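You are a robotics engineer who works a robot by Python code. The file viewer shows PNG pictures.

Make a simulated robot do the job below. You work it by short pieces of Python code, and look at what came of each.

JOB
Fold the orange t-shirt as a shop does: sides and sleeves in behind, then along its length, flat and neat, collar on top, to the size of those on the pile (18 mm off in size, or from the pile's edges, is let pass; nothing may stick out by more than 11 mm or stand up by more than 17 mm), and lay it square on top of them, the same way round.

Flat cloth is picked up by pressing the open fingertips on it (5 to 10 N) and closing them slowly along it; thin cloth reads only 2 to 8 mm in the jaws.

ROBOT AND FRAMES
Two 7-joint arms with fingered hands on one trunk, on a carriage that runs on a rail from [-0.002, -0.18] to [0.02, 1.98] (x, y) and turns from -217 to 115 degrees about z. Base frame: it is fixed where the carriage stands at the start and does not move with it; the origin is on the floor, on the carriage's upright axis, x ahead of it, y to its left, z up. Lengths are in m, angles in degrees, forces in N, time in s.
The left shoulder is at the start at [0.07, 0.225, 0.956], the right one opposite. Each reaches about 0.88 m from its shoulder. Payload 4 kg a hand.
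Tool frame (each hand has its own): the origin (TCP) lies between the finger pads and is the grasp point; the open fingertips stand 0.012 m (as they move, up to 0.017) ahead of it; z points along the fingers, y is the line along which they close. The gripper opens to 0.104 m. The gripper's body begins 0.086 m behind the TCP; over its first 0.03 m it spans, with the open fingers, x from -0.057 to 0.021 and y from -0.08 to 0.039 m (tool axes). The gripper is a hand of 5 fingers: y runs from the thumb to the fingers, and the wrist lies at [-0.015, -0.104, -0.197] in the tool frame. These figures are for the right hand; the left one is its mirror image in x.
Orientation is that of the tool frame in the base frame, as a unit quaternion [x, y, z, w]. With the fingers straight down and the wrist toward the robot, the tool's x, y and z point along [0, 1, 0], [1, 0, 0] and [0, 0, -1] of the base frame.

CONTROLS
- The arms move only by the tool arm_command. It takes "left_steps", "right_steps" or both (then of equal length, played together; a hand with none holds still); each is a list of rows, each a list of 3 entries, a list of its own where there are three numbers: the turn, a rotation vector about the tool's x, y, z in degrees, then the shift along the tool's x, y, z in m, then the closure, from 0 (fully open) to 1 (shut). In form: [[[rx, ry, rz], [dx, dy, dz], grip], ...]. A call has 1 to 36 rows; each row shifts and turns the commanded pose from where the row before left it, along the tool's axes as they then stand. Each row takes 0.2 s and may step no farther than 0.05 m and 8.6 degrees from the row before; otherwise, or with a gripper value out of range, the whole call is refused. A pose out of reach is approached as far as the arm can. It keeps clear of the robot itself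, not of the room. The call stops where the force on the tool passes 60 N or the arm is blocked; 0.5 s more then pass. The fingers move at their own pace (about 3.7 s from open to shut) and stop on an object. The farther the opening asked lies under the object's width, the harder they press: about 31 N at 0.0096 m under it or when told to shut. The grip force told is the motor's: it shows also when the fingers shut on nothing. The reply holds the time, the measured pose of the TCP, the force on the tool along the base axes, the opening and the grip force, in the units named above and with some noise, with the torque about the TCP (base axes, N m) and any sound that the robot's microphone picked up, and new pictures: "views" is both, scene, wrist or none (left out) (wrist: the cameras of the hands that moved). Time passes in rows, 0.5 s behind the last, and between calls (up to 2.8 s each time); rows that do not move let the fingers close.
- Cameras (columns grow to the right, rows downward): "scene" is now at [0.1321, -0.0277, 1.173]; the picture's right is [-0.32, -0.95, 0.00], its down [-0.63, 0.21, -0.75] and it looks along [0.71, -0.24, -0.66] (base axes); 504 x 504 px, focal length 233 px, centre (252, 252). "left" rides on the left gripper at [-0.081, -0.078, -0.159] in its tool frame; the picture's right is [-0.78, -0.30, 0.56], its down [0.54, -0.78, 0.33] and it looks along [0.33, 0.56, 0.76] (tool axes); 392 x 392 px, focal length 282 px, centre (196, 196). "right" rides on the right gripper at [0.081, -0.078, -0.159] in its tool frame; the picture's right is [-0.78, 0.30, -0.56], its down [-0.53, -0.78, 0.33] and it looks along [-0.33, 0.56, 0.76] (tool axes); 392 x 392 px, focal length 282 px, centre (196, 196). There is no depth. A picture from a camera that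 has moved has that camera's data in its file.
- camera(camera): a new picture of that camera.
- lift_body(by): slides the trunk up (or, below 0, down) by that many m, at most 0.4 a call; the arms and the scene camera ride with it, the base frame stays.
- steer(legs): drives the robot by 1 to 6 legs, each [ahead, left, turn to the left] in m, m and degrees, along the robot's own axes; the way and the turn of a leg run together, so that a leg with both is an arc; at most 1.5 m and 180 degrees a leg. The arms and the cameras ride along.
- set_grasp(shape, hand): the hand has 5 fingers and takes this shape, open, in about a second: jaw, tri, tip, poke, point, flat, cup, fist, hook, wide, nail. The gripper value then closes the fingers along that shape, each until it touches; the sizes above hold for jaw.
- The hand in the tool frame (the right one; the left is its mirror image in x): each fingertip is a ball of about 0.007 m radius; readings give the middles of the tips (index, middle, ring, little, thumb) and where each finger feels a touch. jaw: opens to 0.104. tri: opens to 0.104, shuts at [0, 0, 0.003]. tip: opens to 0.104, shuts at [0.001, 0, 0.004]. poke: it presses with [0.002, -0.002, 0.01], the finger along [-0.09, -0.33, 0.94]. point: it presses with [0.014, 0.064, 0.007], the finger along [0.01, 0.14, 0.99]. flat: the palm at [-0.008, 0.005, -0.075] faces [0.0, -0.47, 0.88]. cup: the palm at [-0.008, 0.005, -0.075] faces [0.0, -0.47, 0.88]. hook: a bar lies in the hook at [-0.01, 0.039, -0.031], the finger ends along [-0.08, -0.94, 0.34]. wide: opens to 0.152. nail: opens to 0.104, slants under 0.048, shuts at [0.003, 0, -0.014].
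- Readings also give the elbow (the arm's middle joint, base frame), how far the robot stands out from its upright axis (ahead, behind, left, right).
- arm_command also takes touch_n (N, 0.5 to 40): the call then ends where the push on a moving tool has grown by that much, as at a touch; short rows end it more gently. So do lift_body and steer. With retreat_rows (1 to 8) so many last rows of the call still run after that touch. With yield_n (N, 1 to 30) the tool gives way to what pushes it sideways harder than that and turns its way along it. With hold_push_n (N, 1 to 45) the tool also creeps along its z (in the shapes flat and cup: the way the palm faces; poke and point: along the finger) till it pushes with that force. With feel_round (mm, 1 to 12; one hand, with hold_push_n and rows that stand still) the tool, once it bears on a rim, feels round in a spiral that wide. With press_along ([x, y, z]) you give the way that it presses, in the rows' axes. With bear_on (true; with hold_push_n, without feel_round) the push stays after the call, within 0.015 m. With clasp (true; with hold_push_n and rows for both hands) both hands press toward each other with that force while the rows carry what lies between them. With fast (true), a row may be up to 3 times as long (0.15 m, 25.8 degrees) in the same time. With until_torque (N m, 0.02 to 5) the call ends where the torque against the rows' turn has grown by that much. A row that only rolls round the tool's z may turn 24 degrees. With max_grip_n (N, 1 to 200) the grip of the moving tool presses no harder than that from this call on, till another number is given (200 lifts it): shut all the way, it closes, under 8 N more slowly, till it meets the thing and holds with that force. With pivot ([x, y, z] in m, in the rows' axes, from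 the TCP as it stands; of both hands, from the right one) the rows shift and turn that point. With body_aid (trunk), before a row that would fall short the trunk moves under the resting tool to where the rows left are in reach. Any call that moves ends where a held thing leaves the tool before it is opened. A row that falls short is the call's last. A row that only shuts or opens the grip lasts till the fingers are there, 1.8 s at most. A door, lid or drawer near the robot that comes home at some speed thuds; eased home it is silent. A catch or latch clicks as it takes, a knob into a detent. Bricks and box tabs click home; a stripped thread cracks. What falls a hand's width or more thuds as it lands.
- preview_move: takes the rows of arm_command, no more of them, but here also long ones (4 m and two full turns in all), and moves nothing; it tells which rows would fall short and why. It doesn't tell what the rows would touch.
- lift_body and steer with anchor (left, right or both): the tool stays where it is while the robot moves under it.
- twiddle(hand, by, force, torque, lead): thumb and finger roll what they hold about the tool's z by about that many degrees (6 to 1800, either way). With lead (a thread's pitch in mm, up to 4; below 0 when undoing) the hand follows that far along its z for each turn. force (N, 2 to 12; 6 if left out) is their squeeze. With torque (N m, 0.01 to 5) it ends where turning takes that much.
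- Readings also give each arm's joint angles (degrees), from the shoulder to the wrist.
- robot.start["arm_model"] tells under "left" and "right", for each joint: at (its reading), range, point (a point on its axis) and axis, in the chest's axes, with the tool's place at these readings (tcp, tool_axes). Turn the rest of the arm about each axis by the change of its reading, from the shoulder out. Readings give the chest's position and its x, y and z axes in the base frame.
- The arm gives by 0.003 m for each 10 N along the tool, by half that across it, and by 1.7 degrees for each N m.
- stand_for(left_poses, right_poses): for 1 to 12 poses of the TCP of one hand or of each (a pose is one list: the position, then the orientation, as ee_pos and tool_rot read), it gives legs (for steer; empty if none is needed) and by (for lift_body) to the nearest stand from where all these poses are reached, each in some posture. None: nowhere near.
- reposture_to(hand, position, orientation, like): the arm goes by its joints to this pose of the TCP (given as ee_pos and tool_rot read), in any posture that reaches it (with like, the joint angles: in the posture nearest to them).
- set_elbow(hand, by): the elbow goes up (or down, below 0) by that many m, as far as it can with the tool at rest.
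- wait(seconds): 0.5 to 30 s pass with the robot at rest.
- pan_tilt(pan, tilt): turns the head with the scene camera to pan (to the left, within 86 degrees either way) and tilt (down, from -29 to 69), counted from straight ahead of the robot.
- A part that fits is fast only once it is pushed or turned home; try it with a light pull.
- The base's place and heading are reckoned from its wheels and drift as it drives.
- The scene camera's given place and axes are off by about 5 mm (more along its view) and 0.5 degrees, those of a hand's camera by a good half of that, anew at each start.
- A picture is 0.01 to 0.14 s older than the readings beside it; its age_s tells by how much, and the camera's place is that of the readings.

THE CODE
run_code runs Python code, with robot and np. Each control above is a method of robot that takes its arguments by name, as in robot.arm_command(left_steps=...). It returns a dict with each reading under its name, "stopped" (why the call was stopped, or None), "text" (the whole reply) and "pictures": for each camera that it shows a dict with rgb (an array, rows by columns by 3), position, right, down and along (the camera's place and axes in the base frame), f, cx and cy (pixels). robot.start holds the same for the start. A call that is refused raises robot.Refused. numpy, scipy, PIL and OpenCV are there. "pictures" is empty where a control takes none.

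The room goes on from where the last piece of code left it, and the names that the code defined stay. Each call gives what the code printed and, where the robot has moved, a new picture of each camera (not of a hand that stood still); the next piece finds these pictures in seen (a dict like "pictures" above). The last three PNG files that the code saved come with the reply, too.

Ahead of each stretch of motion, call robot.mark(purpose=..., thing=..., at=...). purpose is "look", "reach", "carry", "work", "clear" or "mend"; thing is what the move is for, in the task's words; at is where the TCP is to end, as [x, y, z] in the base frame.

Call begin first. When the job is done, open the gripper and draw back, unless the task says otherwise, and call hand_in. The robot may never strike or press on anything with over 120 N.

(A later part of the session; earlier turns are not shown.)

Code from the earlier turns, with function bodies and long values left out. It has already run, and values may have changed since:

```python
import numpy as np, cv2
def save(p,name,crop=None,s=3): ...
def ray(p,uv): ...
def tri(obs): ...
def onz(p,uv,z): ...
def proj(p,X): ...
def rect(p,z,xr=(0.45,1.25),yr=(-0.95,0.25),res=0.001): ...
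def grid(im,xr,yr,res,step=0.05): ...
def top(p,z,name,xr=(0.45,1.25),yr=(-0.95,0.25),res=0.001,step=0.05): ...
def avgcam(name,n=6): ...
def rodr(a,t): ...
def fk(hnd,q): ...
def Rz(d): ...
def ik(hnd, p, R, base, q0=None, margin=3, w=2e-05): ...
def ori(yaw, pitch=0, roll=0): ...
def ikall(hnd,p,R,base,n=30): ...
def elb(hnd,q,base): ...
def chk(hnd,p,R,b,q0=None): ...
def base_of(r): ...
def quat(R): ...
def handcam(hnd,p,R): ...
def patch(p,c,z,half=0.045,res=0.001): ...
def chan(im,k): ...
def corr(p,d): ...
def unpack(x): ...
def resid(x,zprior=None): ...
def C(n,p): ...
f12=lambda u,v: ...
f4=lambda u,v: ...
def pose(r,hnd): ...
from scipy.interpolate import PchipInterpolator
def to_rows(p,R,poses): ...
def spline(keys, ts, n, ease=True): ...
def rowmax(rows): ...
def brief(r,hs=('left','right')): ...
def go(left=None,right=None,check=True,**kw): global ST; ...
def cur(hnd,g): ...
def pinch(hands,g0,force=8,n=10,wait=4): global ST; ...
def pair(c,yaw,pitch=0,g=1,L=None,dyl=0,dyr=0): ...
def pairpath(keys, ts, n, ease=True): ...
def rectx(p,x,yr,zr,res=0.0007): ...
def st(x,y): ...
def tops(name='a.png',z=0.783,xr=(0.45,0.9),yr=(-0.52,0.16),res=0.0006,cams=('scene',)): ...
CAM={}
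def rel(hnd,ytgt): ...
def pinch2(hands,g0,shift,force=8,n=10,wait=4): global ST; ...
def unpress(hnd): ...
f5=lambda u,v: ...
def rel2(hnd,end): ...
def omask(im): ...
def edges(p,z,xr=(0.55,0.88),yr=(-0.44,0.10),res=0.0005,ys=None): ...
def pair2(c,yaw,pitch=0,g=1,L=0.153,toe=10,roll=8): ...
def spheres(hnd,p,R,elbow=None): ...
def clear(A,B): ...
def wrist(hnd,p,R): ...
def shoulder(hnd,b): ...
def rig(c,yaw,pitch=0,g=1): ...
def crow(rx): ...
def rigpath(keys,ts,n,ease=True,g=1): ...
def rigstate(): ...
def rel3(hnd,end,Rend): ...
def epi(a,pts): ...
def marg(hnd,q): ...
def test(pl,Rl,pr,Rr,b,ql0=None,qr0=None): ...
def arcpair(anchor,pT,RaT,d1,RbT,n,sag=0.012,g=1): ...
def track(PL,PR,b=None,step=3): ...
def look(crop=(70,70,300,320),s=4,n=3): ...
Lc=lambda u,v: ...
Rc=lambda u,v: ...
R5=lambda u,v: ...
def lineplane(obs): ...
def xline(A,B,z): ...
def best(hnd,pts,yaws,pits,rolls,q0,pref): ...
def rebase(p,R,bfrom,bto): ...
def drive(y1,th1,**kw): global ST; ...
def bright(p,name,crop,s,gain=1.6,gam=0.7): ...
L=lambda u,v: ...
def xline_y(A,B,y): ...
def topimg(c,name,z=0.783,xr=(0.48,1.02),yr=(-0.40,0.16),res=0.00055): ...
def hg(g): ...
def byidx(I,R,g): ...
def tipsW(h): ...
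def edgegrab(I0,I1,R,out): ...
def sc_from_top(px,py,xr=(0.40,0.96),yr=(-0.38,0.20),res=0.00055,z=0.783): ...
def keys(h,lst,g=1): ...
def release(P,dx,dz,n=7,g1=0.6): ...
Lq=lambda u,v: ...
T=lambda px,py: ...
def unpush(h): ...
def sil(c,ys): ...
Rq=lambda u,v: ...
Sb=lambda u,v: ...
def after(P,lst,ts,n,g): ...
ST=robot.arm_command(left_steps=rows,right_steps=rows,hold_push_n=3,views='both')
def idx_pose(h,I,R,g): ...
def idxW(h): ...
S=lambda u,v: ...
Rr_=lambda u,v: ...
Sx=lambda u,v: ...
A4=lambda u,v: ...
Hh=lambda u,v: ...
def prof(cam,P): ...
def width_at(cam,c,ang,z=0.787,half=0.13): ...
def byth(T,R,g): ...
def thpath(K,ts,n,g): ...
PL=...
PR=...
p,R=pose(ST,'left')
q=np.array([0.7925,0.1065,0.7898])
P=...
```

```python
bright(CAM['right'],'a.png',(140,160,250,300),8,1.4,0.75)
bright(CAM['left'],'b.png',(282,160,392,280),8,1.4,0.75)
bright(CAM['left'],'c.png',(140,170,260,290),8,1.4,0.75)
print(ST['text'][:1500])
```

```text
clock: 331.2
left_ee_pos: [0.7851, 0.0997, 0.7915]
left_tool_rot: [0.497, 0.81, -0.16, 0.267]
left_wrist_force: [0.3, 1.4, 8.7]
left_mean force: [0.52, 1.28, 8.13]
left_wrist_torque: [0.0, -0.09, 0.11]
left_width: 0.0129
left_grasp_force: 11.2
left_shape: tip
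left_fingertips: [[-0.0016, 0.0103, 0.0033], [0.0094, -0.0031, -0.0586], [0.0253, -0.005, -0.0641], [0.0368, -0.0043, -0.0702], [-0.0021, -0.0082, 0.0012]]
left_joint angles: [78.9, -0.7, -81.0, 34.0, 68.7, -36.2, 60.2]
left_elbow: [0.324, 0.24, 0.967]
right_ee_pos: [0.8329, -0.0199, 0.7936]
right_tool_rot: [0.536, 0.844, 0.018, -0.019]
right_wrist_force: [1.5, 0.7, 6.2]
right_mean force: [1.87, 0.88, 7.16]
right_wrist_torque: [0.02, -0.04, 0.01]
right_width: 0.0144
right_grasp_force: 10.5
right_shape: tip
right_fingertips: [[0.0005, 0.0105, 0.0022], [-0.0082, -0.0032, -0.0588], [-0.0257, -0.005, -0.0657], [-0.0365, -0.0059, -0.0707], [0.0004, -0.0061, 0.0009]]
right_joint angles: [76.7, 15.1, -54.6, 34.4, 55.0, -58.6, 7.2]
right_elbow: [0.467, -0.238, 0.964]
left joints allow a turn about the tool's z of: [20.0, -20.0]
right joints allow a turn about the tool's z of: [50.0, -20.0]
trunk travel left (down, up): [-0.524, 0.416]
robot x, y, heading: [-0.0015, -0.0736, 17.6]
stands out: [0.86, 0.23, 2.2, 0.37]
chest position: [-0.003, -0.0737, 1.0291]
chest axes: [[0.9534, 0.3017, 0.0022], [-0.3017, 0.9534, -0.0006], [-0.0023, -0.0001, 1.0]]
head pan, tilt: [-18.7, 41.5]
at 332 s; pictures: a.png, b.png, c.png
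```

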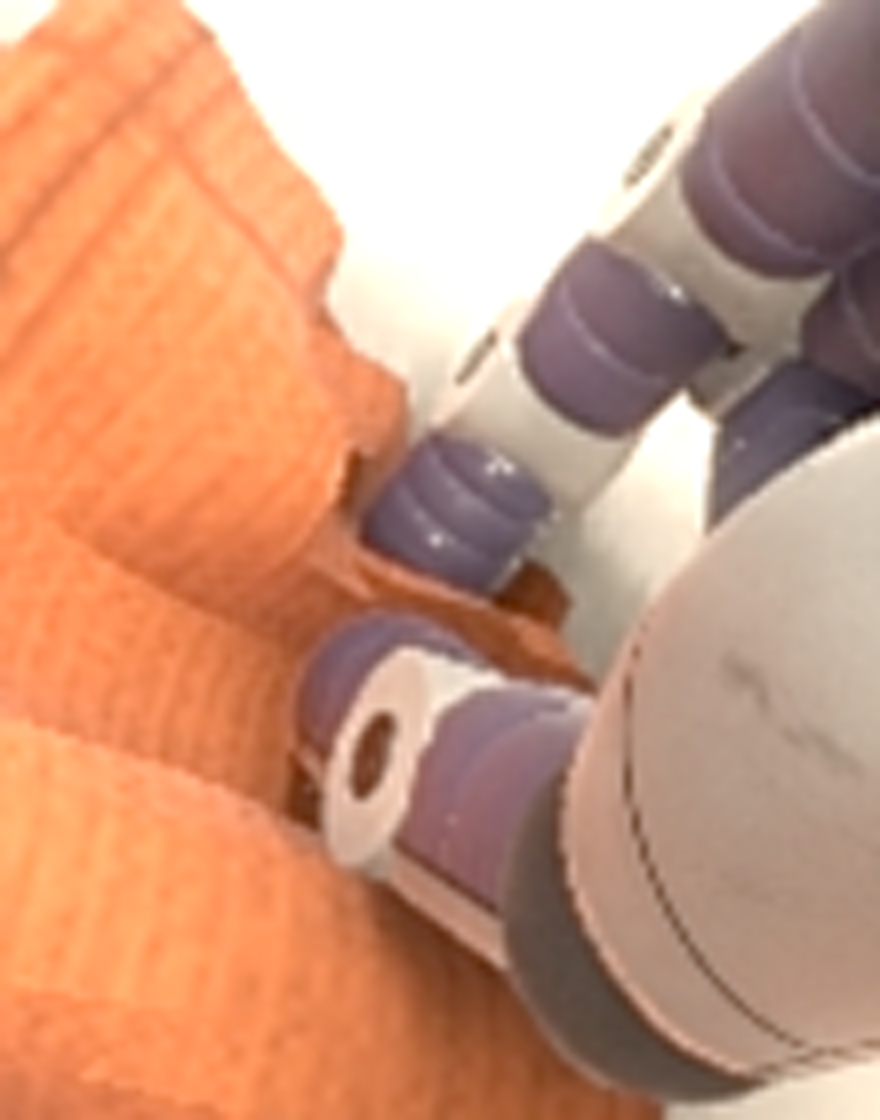

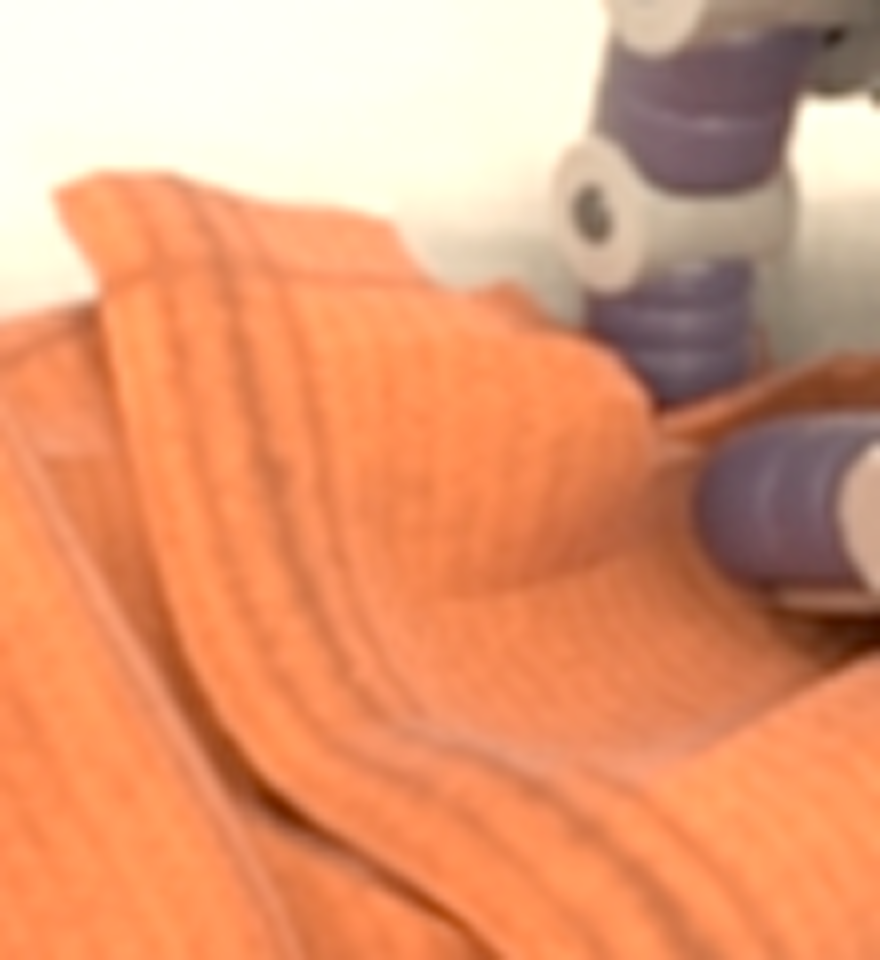

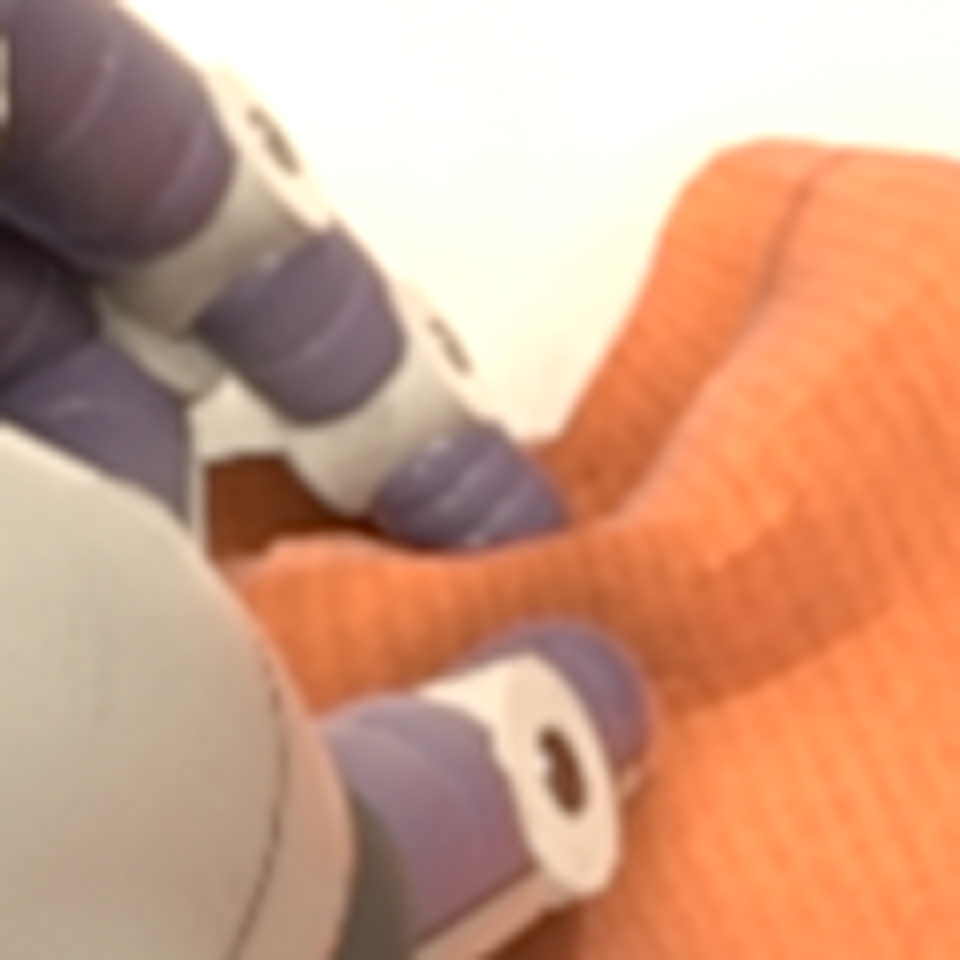

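```python
LEN=0.130
def duo(c,yaw,pitch,rl,rr,g=1,L=None,dyl=0,dyr=0):
    L=LEN if L is None else L
    n=Rz(yaw)@[0,1,0];c=np.array(c,float)
    return (c+n*L/2,ori(yaw+dyl,pitch,rl),g),(c-n*L/2,ori(yaw+dyr,pitch,rr),g)
def duopath(K,ts,n,ease=True):
    # cx,cy,cz,yaw,pitch,rl,rr,dyl,dyr,L
    u_=np.linspace(0,1,n+1)[1:]
    if ease: u_=0.5*u_+0.5*(3*u_**2-2*u_**3)
    Kk=PchipInterpolator(ts,np.array(K,float))(u_)
    ps=[duo(k[:3],k[3],k[4],k[5],k[6],1,k[9],k[7],k[8]) for k in Kk]
    return [a for a,_ in ps],[b for _,b in ps]
unpush('left');unpush('right')
pl,_=pose(ST,'left');pr,_=pose(ST,'right');c0=(pl+pr)/2;d=pl-pr;yw=np.degrees(np.arctan2(-d[0],d[1]));print(c0,yw,np.linalg.norm(d))
K=[[*c0,yw,0,36,-3,27-yw,25-yw,0.129],[c0[0]+0.002,c0[1]+0.001,0.815,yw,6,35,-4,4,3,0.130],[c0[0]+0.010,c0[1]+0.002,0.868,22,27,31,-7,1,1,0.132]]
PL,PR=duopath(K,[0,0.4,1],10)
print(rowmax(to_rows(*pose(ST,'left'),PL)),rowmax(to_rows(*pose(ST,'right'),PR)));track(PL,PR,step=2)
robot.mark(purpose='work',thing='orange t-shirt (lift the hem for the length fold)',at=PR[-1][0].round(3).tolist())
go(PL,PR);brief(ST);KLAST=K[-1]
look(crop=(150,130,400,350),s=4,n=3)
```

```text
[0.809     0.0399    0.7871985] 21.784888212440286 0.12882826879609924
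(np.float64(4.3), np.float64(0.0105)) (np.float64(4.2), np.float64(0.0105))
1 [ 79.   1. -82.  37.  67. -36.  63.] 0.0 [ 76.  17. -55.  38.  54. -59.   9.] 0.0 0.021 0.785
3 [ 81.   3. -83.  42.  62. -35.  67.] 0.0 [ 75.  20. -54.  45.  53. -57.  13.] 0.0 0.022 0.799
5 [ 81.   5. -84.  47.  52. -34.  74.] 0.0 [ 72.  24. -53.  53.  50. -54.  17.] 0.0 0.023 0.816
7 [ 81.   7. -84.  53.  38. -33.  82.] 0.0 [ 69.  27. -51.  61.  45. -48.  22.] 0.0 0.022 0.832
9 [ 80.   8. -82.  56.  25. -33.  87.] 0.0 [ 66.  29. -50.  66.  41. -43.  26.] 0.0 0.022 0.843
t 334.1 stopped: None base [-0.0015, -0.0736, 17.6] 1.0288
left [0.7957 0.1019 0.8674] yaw 22.9 z [ 0.552 -0.325 -0.768] F [0.0, -0.7, -0.3] T [-0.03, -0.05, 0.1] w 0.0096 gf 11.3 q [81.9, 7.1, -86.4, 54.7, 28.0, -31.7, 88.7]
    tips [[-0.0005, 0.0086, 0.0027], [0.0094, -0.0031, -0.0586], [0.0253, -0.005, -0.0641], [0.0368, -0.0043, -0.0702], [-0.0011, -0.0085, 0.0027]]
right [ 0.8452 -0.0207  0.8668] yaw 22.7 z [ 0.359  0.289 -0.888] F [0.0, 0.2, -0.3] T [0.0, -0.01, 0.01] w 0.0141 gf 10.8 q [66.8, 28.6, -49.6, 64.6, 41.6, -43.0, 25.5]
    tips [[0.0005, 0.0105, 0.0022], [-0.0082, -0.0032, -0.0588], [-0.0257, -0.005, -0.0657], [-0.0365, -0.0059, -0.0707], [0.0004, -0.0061, 0.0009]]
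at 334 s; pictures: scene, right, left, a.png, b.png, c.png
```

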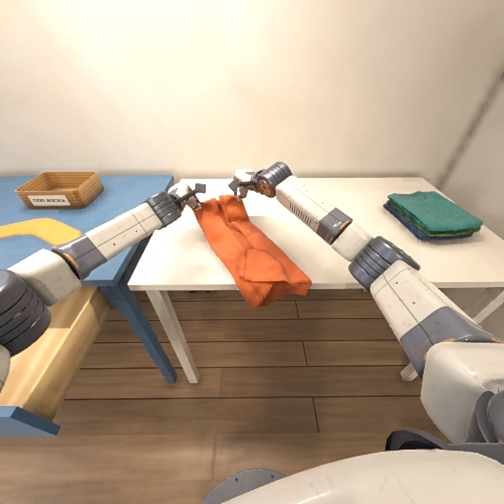

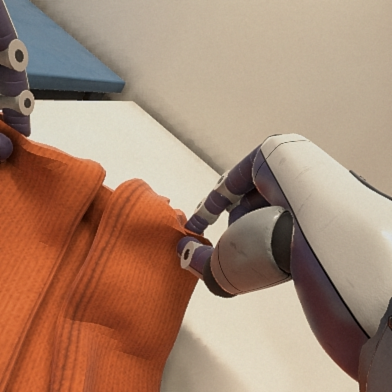

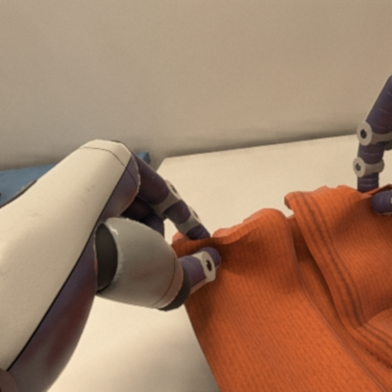

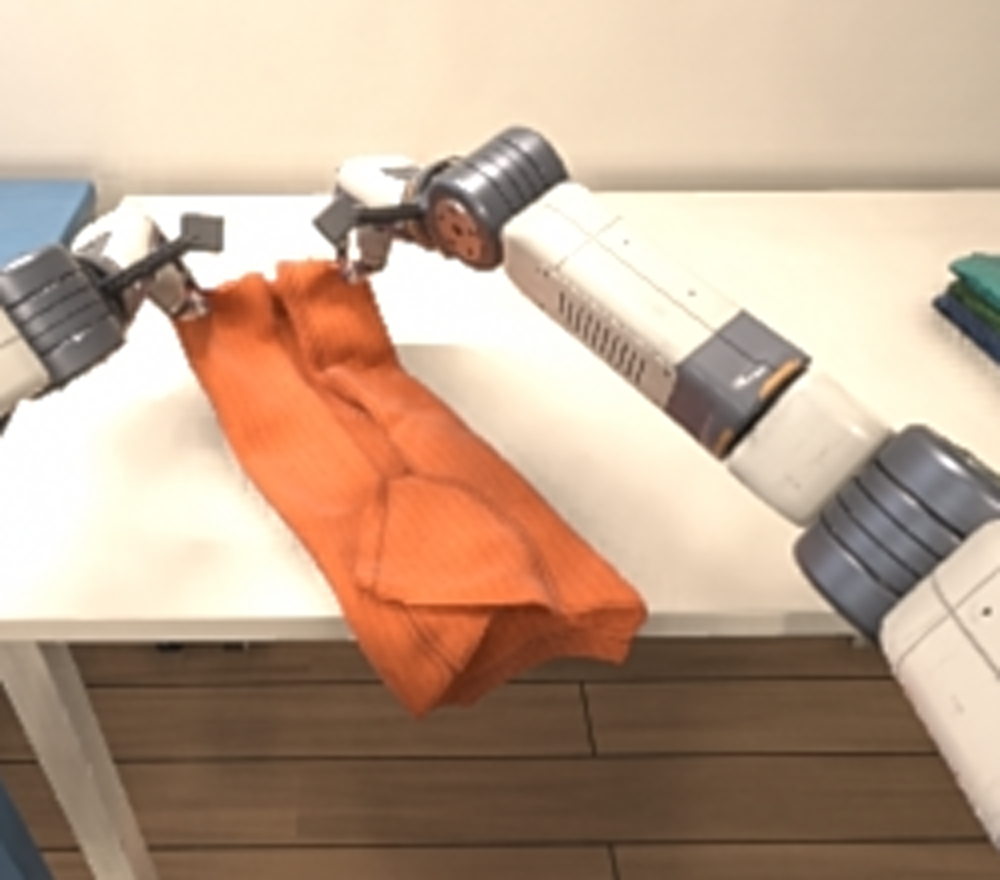

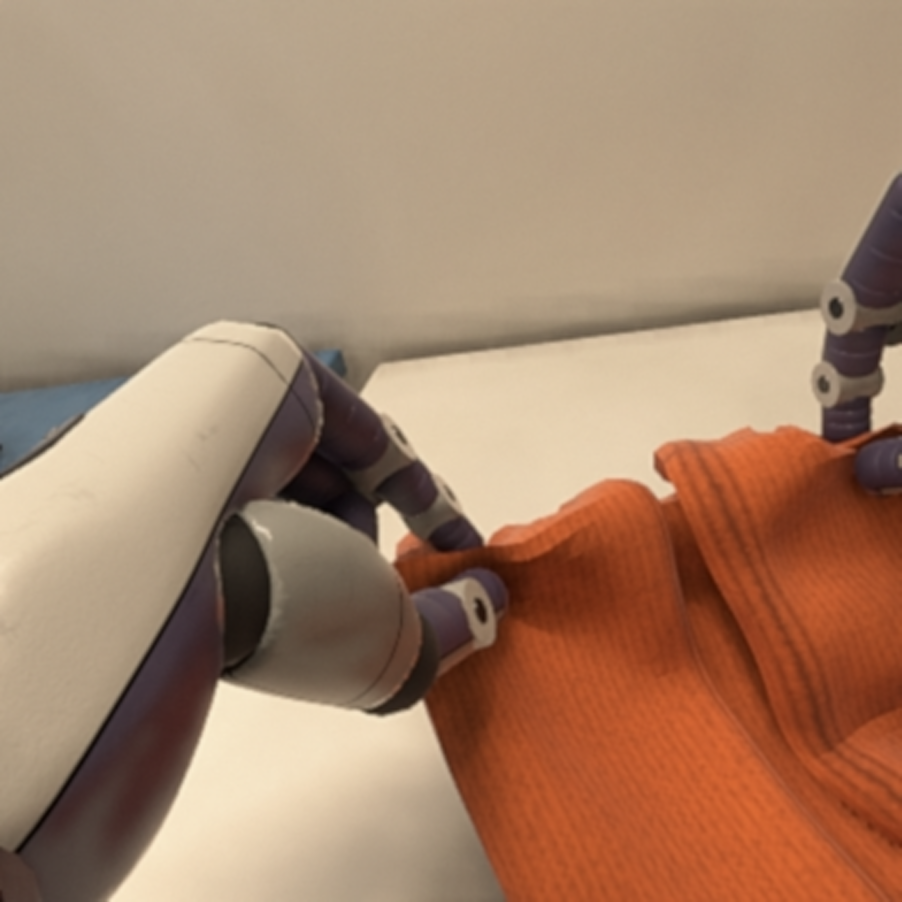

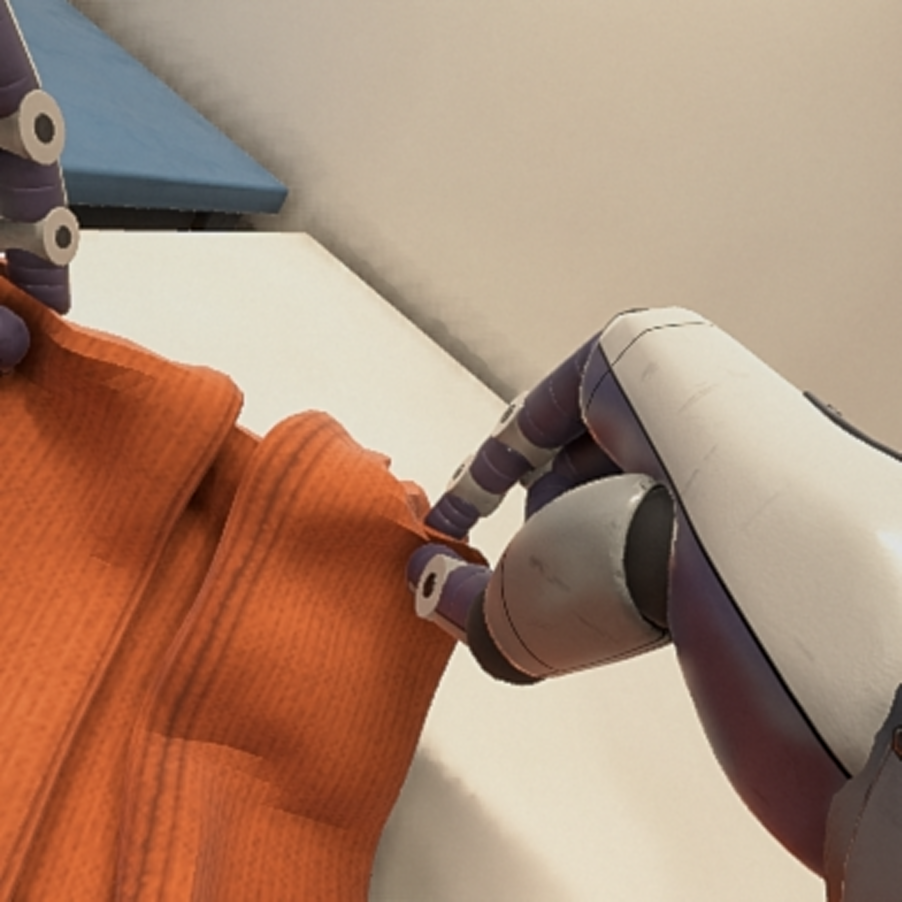

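```python
b=(-0.0736,3,1.029)
A,B=duo(KLAST[:3],KLAST[3],KLAST[4],KLAST[5],KLAST[6],1,KLAST[9],KLAST[7],KLAST[8])
print(test(A[0],A[1],B[0],B[1],b,ST['left_joint angles'],ST['right_joint angles']))
K=[KLAST,[0.848,-0.018,0.885,15,34,28,-10,0,0,0.132],[0.868,-0.062,0.908,11,40,26,-13,-2,-2,0.132]]
PL,PR=duopath(K,[0,0.55,1],14)
track(PL,PR,b=b,step=2)
```

```text
(array([ 78.71048644,  32.65215741, -82.65779807,  76.75998806,
        19.8218241 , -41.32132944,  96.94953648]), np.float64(7.5946308522896215e-06), array([ 74.8672547 ,   2.84230232, -52.61736845,  39.76629244,
        48.31092151, -35.39844809,  10.75873107]), np.float64(1.7143626223093802e-05), np.float64(0.021729239650706153), np.float64(0.8433802850078136))
1 [ 79.  31. -83.  75.  19. -40.  96.] 0.0 [ 74.   4. -53.  42.  47. -34.  13.] 0.0 0.021 0.845
3 [ 79.  28. -83.  72.  18. -38.  95.] 0.0 [ 73.   6. -52.  44.  45. -33.  16.] 0.0 0.021 0.848
5 [ 80.  25. -84.  68.  17. -35.  94.] 0.0 [ 72.   8. -51.  46.  42. -32.  19.] 0.0 0.021 0.853
7 [ 80.  22. -84.  64.  15. -33.  94.] 0.0 [ 71.  10. -50.  47.  39. -30.  21.] 0.0 0.021 0.859
9 [ 81.  20. -84.  61.  13. -30.  93.] 0.0 [ 70.  12. -49.  49.  37. -29.  23.] 0.0 0.022 0.865
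11 [ 81.  17. -84.  58.  11. -27.  93.] 0.0 [ 70.  13. -47.  49.  35. -27.  25.] 0.0 0.023 0.872
13 [ 81.  16. -83.  56.  10. -26.  93.] 0.0 [ 70.  14. -46.  50.  34. -26.  25.] 0.0 0.024 0.873
at 334 s; pictures: none, as the robot has not moved
```

```python
robot.mark(purpose='work',thing='orange t-shirt (draw it straight by the hem)',at=PR[-1][0].round(3).tolist())
drive(-0.0736,3,anchor='both');brief(ST)
if ST['stopped'] is None:
    go(PL,PR);brief(ST);KLAST=K[-1]
look(crop=(100,130,350,350),s=4,n=3)
```

```text
t 337.1 stopped: None base [-0.0021, -0.073, 3.0] 1.0291
left [0.7953 0.1008 0.8671] yaw 22.8 z [ 0.552 -0.324 -0.768] F [0.0, -0.9, -0.4] T [-0.02, -0.05, 0.14] w 0.009 gf 10.9 q [79.0, 32.3, -83.0, 76.0, 20.8, -41.1, 96.4]
    tips [[-0.0005, 0.0086, 0.0027], [0.0094, -0.0031, -0.0586], [0.0253, -0.005, -0.0641], [0.0368, -0.0043, -0.0702], [-0.0011, -0.0085, 0.0027]]
right [ 0.8451 -0.0216  0.8665] yaw 22.7 z [ 0.358  0.287 -0.888] F [0.0, -0.1, -0.1] T [0.0, 0.01, 0.04] w 0.0141 gf 10.4 q [76.0, 2.5, -54.3, 37.6, 51.2, -34.8, 9.6]
    tips [[0.0005, 0.0105, 0.0022], [-0.0082, -0.0032, -0.0588], [-0.0257, -0.005, -0.0657], [-0.0365, -0.0059, -0.0707], [0.0004, -0.0061, 0.0009]]
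t 340.4 stopped: None base [-0.0021, -0.073, 3.0] 1.0293
left [0.8553 0.0026 0.908 ] yaw 9.1 z [ 0.639 -0.344 -0.688] F [0.0, -0.8, -0.5] T [-0.07, -0.06, 0.13] w 0.009 gf 11.1 q [81.0, 15.8, -82.5, 55.3, 10.3, -25.7, 92.1]
    tips [[-0.0005, 0.0086, 0.0027], [0.0094, -0.0031, -0.0586], [0.0253, -0.005, -0.0641], [0.0368, -0.0043, -0.0702], [-0.0011, -0.0085, 0.0027]]
right [ 0.8805 -0.1269  0.9075] yaw 9.1 z [ 0.581  0.319 -0.749] F [0.1, 0.1, -0.1] T [0.0, 0.02, 0.03] w 0.0141 gf 10.9 q [70.3, 13.4, -47.8, 48.8, 34.9, -25.7, 25.3]
    tips [[0.0005, 0.0105, 0.0022], [-0.0082, -0.0032, -0.0588], [-0.0257, -0.005, -0.0657], [-0.0365, -0.0059, -0.0707], [0.0004, -0.0056, 0.0009]]
at 341 s; pictures: scene, right, left, a.png, b.png, c.png
```

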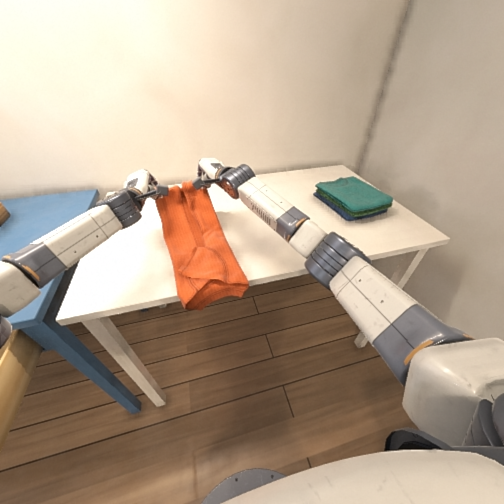

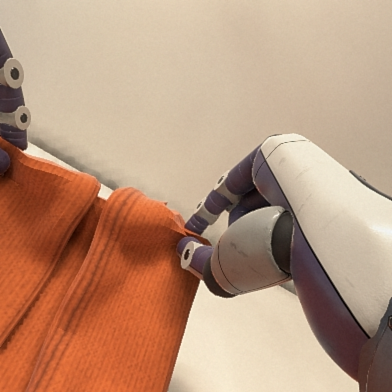

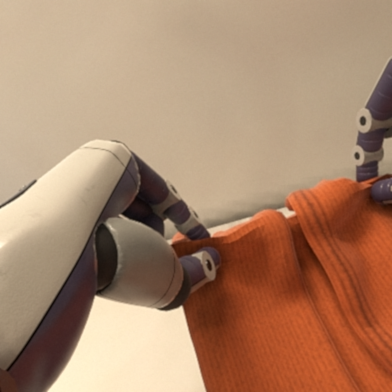

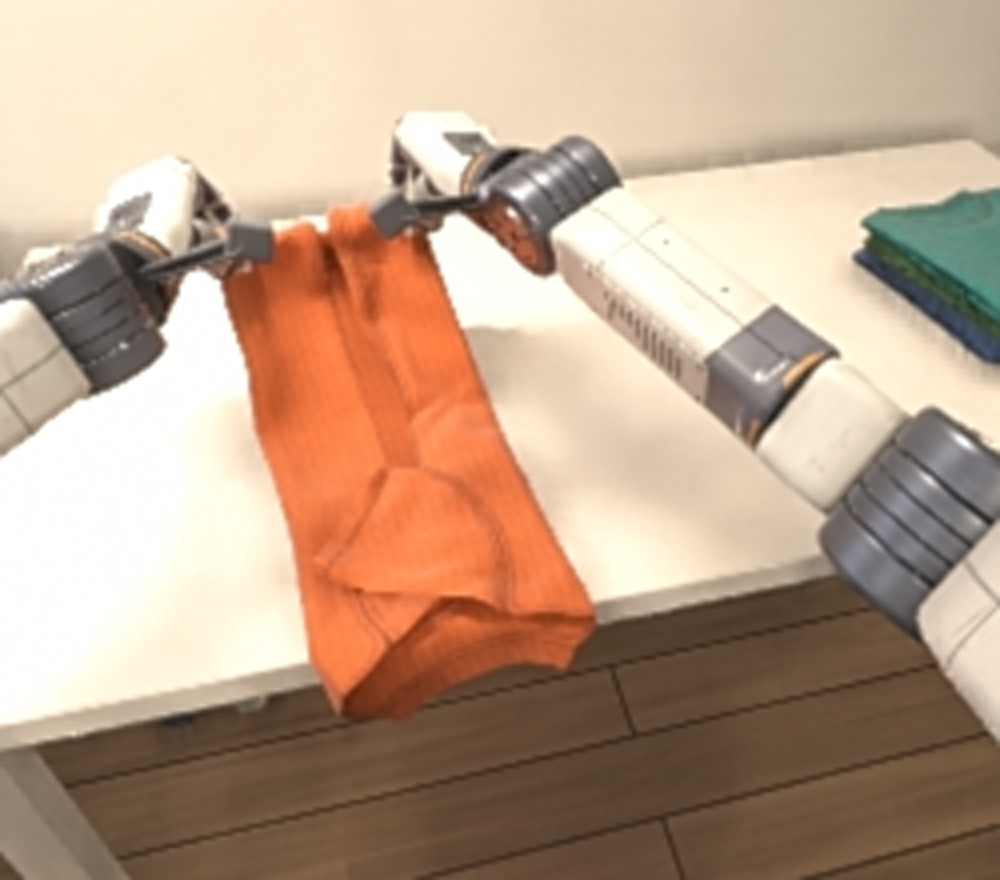

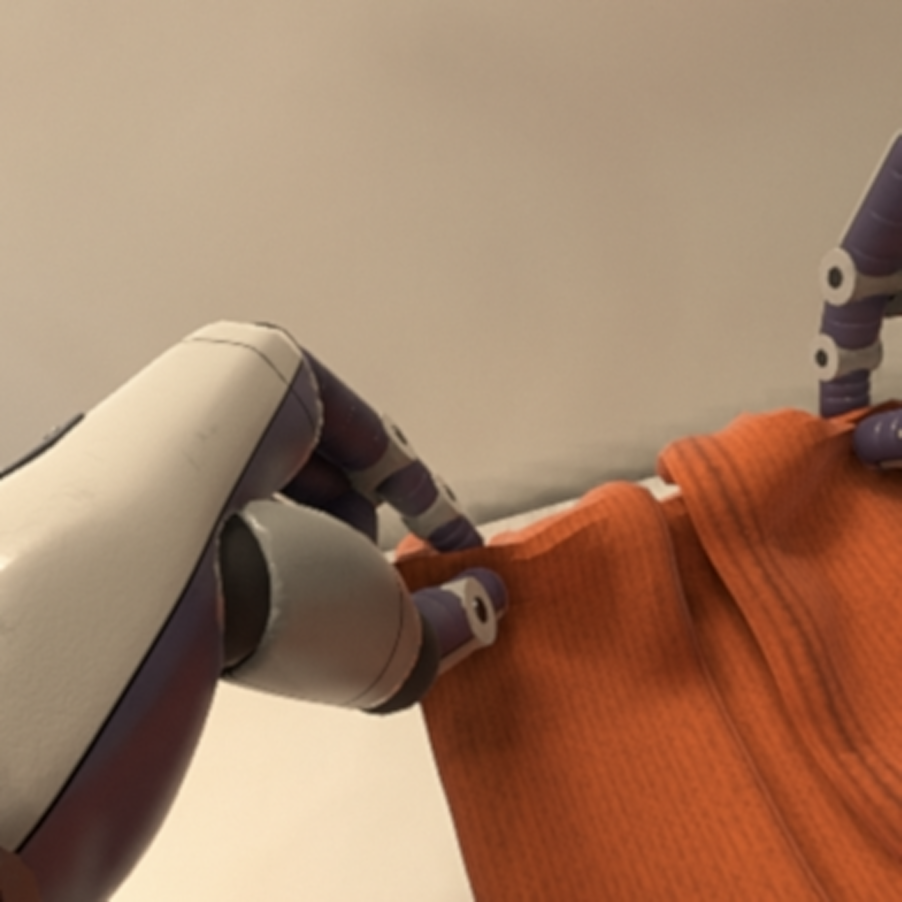

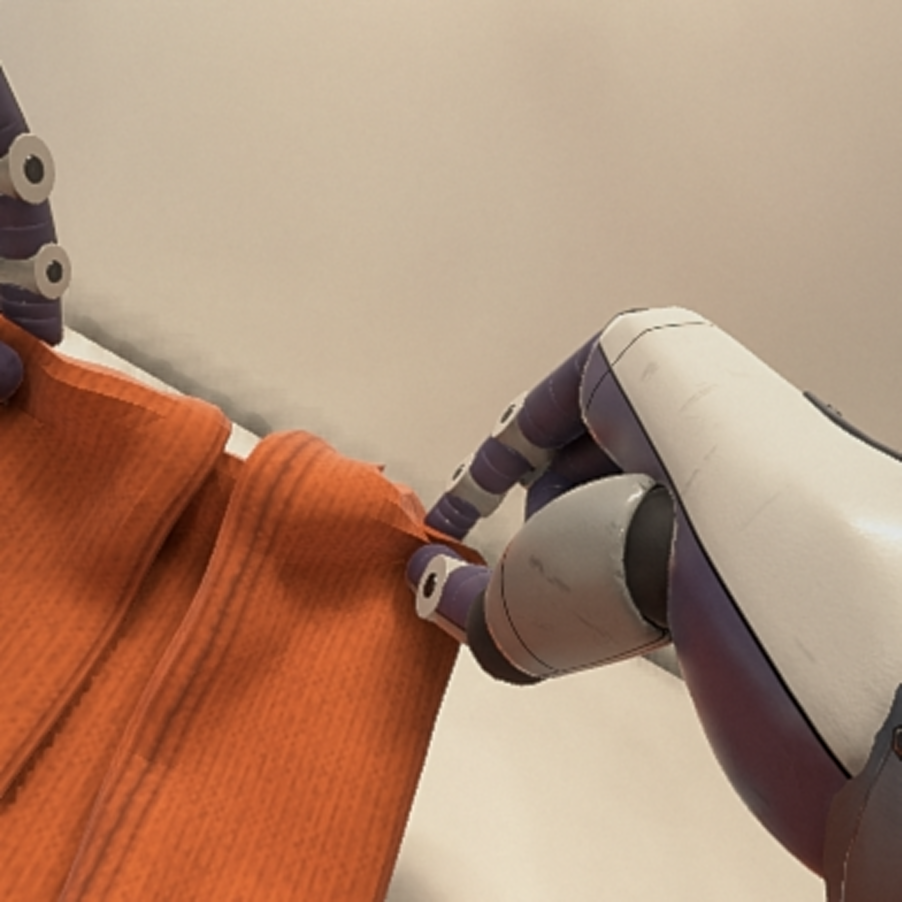

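```python
CAM['scene']=C('scene',avgcam('scene',8))
topimg('scene','a.png',z=0.787,xr=(0.42,0.80),yr=(-0.30,0.08),res=0.0004)
bright(CAM['scene'],'b.png',(160,225,265,320),10,1.1,1.0)
for s in np.arange(0.0,0.12,0.02):
    c=np.array([0.565,-0.113])+s*np.array([np.cos(np.radians(11)),np.sin(np.radians(11))])
    r,l=width_at(CAM['scene'],c,11);print(round(s,2),c.round(3),round(r,4),round(l,4),round(l-r,4))
```

```text
0.0 [ 0.565 -0.113] -0.073 0.106 0.179
0.02 [ 0.585 -0.109] -0.075 0.104 0.179
0.04 [ 0.604 -0.105] -0.0765 0.1015 0.178
0.06 [ 0.624 -0.102] -0.078 0.099 0.177
0.08 [ 0.644 -0.098] -0.0805 0.0965 0.177
0.1 [ 0.663 -0.094] -0.0815 0.095 0.1765
at 341 s; pictures: a.png, b.png
```

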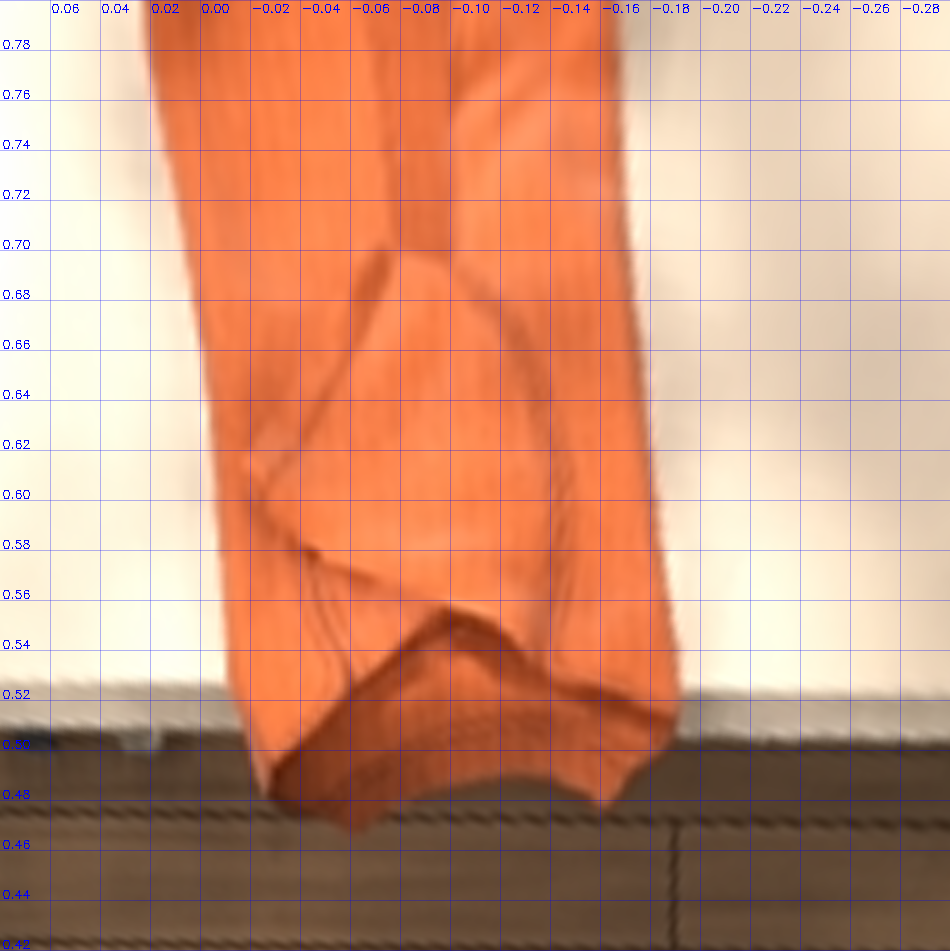

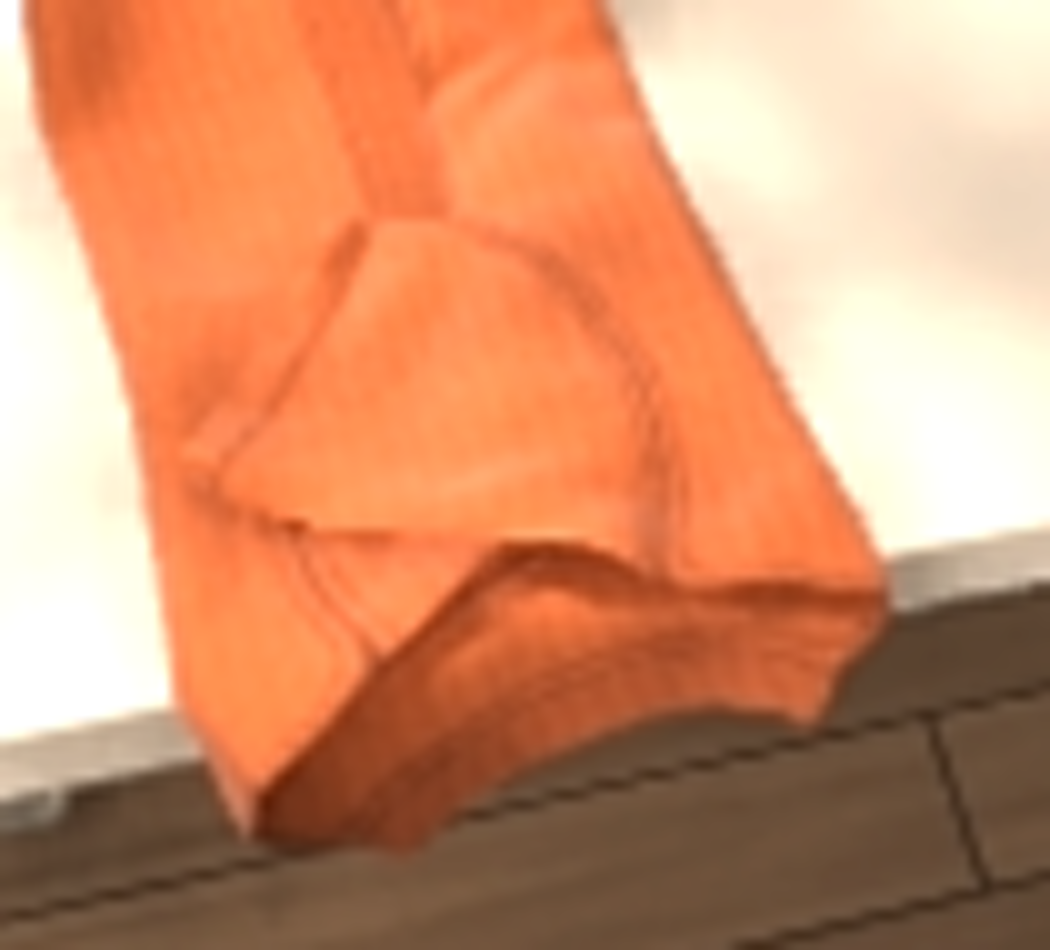

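```python
K=[KLAST,[0.892,-0.074,0.918,7,46,25,-14,-1,-1,0.132]]
PL,PR=duopath(K,[0,1],6)
track(PL,PR,step=2)
robot.mark(purpose='work',thing='orange t-shirt (draw it straight by the hem)',at=PR[-1][0].round(3).tolist())
go(PL,PR);brief(ST);KLAST=K[-1]
CAM['scene']=C('scene',avgcam('scene',8))
topimg('scene','a.png',z=0.787,xr=(0.42,0.80),yr=(-0.30,0.08),res=0.0004)
bright(CAM['scene'],'b.png',(135,165,270,320),7,1.0,1.0)
for s in np.arange(0.0,0.12,0.02):
    c=np.array([0.585,-0.098])+s*np.array([np.cos(np.radians(4)),np.sin(np.radians(4))])
    r,l=width_at(CAM['scene'],c,4);print(round(s,2),c.round(3),round(r,4),round(l,4),round(l-r,4))
```

```text
1 [ 81.  14. -82.  52.   7. -23.  93.] 0.0 [ 70.  13. -47.  49.  32. -24.  27.] 0.0 0.024 0.874
3 [ 80.  11. -79.  47.   2. -19.  94.] 0.0 [ 69.  13. -45.  47.  29. -21.  28.] 0.0 0.024 0.873
5 [ 79.   9. -77.  42.  -2. -16.  94.] 0.0 [ 69.  12. -44.  45.  27. -18.  28.] 0.0 0.024 0.872
t 342.6 stopped: None base [-0.0021, -0.073, 3.0] 1.0293
left [ 0.8841 -0.0086  0.917 ] yaw 5.9 z [ 0.692 -0.353 -0.63 ] F [-0.4, -0.8, -0.3] T [-0.06, -0.04, 0.16] w 0.009 gf 10.9 q [79.1, 9.0, -76.7, 42.1, -2.1, -15.5, 94.0]
    tips [[-0.0005, 0.0086, 0.0027], [0.0094, -0.0031, -0.0586], [0.0253, -0.005, -0.0641], [0.0368, -0.0043, -0.0702], [-0.0011, -0.0085, 0.0027]]
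right [ 0.9004 -0.1392  0.918 ] yaw 6.0 z [ 0.669  0.318 -0.672] F [0.0, 0.2, -0.2] T [0.0, 0.0, 0.02] w 0.0141 gf 11.1 q [69.8, 11.6, -44.7, 44.0, 28.5, -17.5, 27.5]
    tips [[0.0005, 0.0105, 0.0022], [-0.0082, -0.0032, -0.0588], [-0.0257, -0.005, -0.0657], [-0.0365, -0.0059, -0.0707], [0.0004, -0.0056, 0.0009]]
0.0 [ 0.585 -0.098] -0.085 0.0935 0.1785
0.02 [ 0.605 -0.097] -0.0845 0.093 0.1775
0.04 [ 0.625 -0.095] -0.0845 0.0925 0.177
0.06 [ 0.645 -0.094] -0.084 0.092 0.176
0.08 [ 0.665 -0.092] -0.0855 0.0905 0.176
0.1 [ 0.685 -0.091] -0.086 0.0905 0.1765
at 343 s; pictures: scene, right, left, a.png, b.png
```

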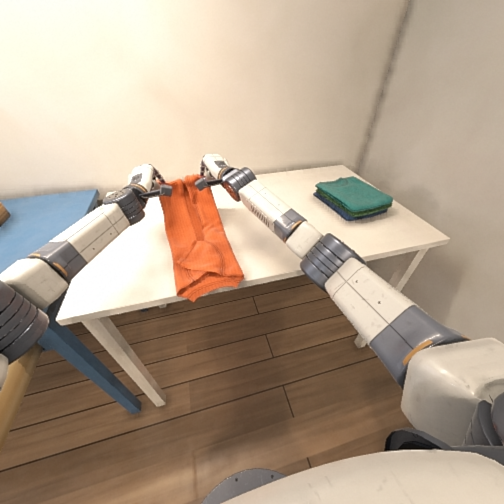

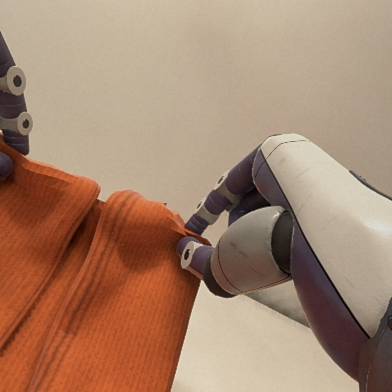

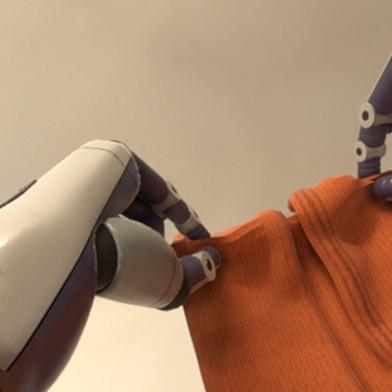

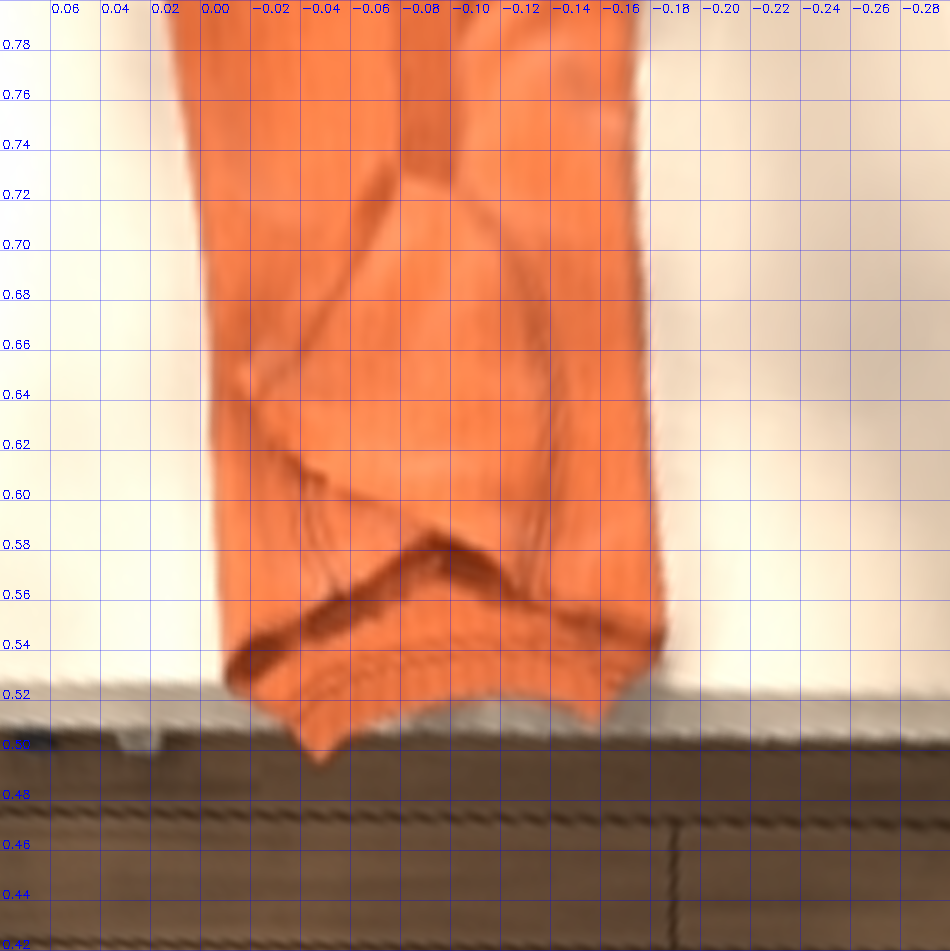

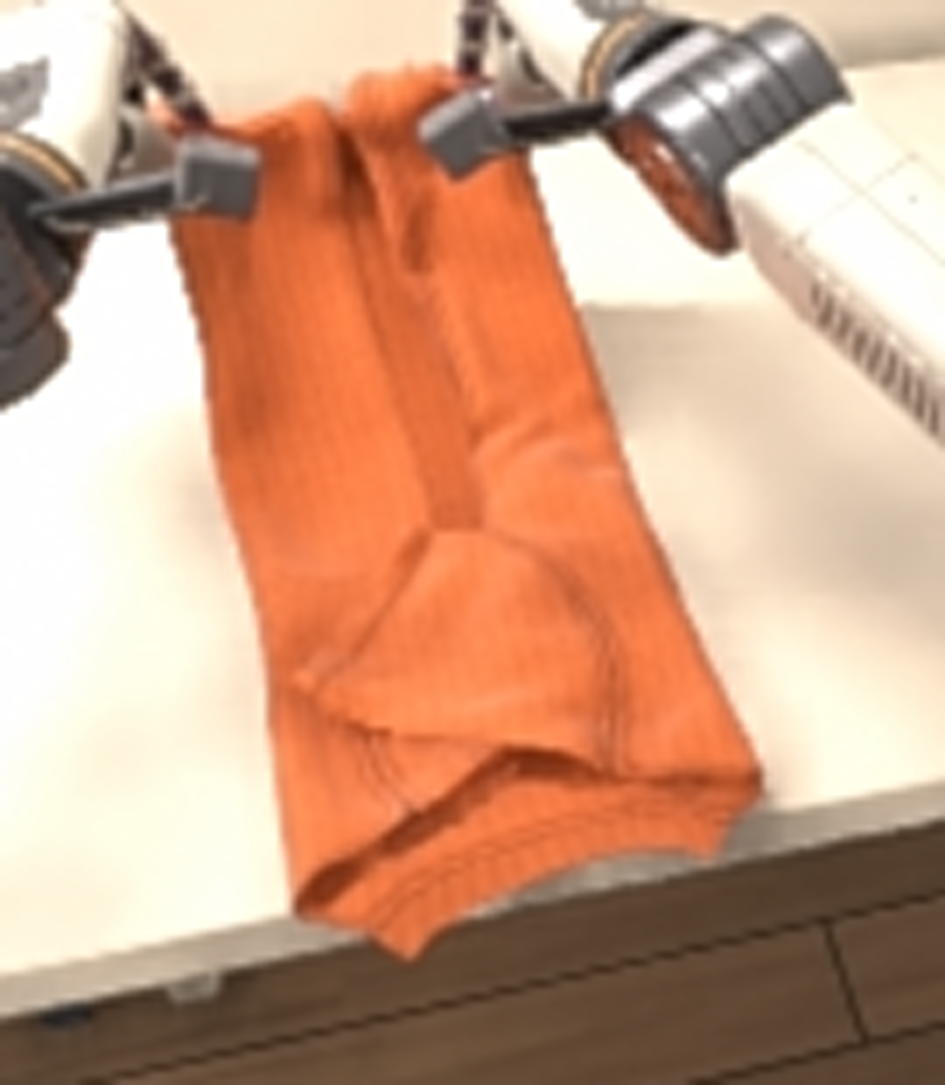

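```python
K=[KLAST,[0.80,-0.081,0.934,6,42,25,-15,0,0,0.132],[0.69,-0.089,0.915,4.5,36,24,-16,0,0,0.133],[0.62,-0.0935,0.866,3.5,32,23,-17,0,0,0.133],[0.593,-0.095,0.832,3,30,23,-17,0,0,0.133]]
PL,PR=duopath(K,[0,0.27,0.6,0.85,1],22)
print(rowmax(to_rows(*pose(ST,'left'),PL)),rowmax(to_rows(*pose(ST,'right'),PR)));track(PL,PR,step=3)
robot.mark(purpose='work',thing='orange t-shirt (fold along its length)',at=PR[-1][0].round(3).tolist())
go(PL,PR);brief(ST);KLAST=K[-1]
look(crop=(100,130,350,350),s=4,n=3)
```

```text
(np.float64(1.1), np.float64(0.0192)) (np.float64(1.1), np.float64(0.0198))
2 [ 79.  15. -79.  57.   3. -25.  93.] 0.0 [ 65.  16. -41.  59.  23. -27.  32.] 0.0 0.025 0.849
5 [ 80.  22. -80.  73.   7. -34.  92.] 0.0 [ 60.  21. -39.  75.  21. -37.  36.] 0.0 0.026 0.828
8 [ 79.  28. -80.  87.  10. -43.  92.] 0.0 [ 54.  25. -38.  90.  20. -47.  41.] 0.0 0.028 0.808
11 [ 79.  32. -81. 100.  12. -51.  93.] 0.0 [ 49.  29. -36. 103.  19. -56.  45.] 0.0 0.028 0.791
14 [ 76.  35. -82. 109.  11. -58.  95.] 0.0 [ 43.  32. -35. 113.  17. -61.  49.] 0.0 0.028 0.773
17 [ 73.  36. -83. 115.   8. -61.  97.] 0.0 [ 36.  35. -35. 120.  15. -63.  52.] 0.0 0.028 0.756
20 [ 70.  37. -84. 117.   6. -62.  99.] 0.0 [ 32.  36. -35. 122.  12. -63.  54.] 0.0 0.028 0.745
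21 [ 69.  37. -85. 118.   5. -62.  99.] 0.0 [ 31.  36. -35. 123.  12. -63.  55.] 0.0 0.028 0.743
t 347.6 stopped: None base [-0.0021, -0.073, 3.0] 1.0298
left [ 0.5892 -0.0283  0.833 ] yaw 2.9 z [ 0.482 -0.368 -0.795] F [-0.1, -0.6, -0.3] T [-0.03, -0.06, 0.12] w 0.0087 gf 10.9 q [70.8, 37.8, -86.2, 117.7, 5.0, -62.0, 100.4]
    tips [[-0.0005, 0.0086, 0.0027], [0.0094, -0.0031, -0.0586], [0.0253, -0.005, -0.0641], [0.0368, -0.0043, -0.0702], [-0.0011, -0.0085, 0.0027]]
right [ 0.5956 -0.1605  0.8323] yaw 2.9 z [ 0.461  0.316 -0.83 ] F [0.2, -0.1, 0.0] T [0.0, 0.0, 0.04] w 0.0105 gf 11.2 q [31.1, 35.4, -35.8, 122.6, 11.4, -63.4, 54.9]
    tips [[0.0019, 0.0097, 0.0031], [-0.0082, -0.0032, -0.0588], [-0.0257, -0.005, -0.0657], [-0.0365, -0.0059, -0.0707], [0.0004, -0.0056, 0.0009]]
at 348 s; pictures: scene, right, left, a.png, b.png, c.png
```

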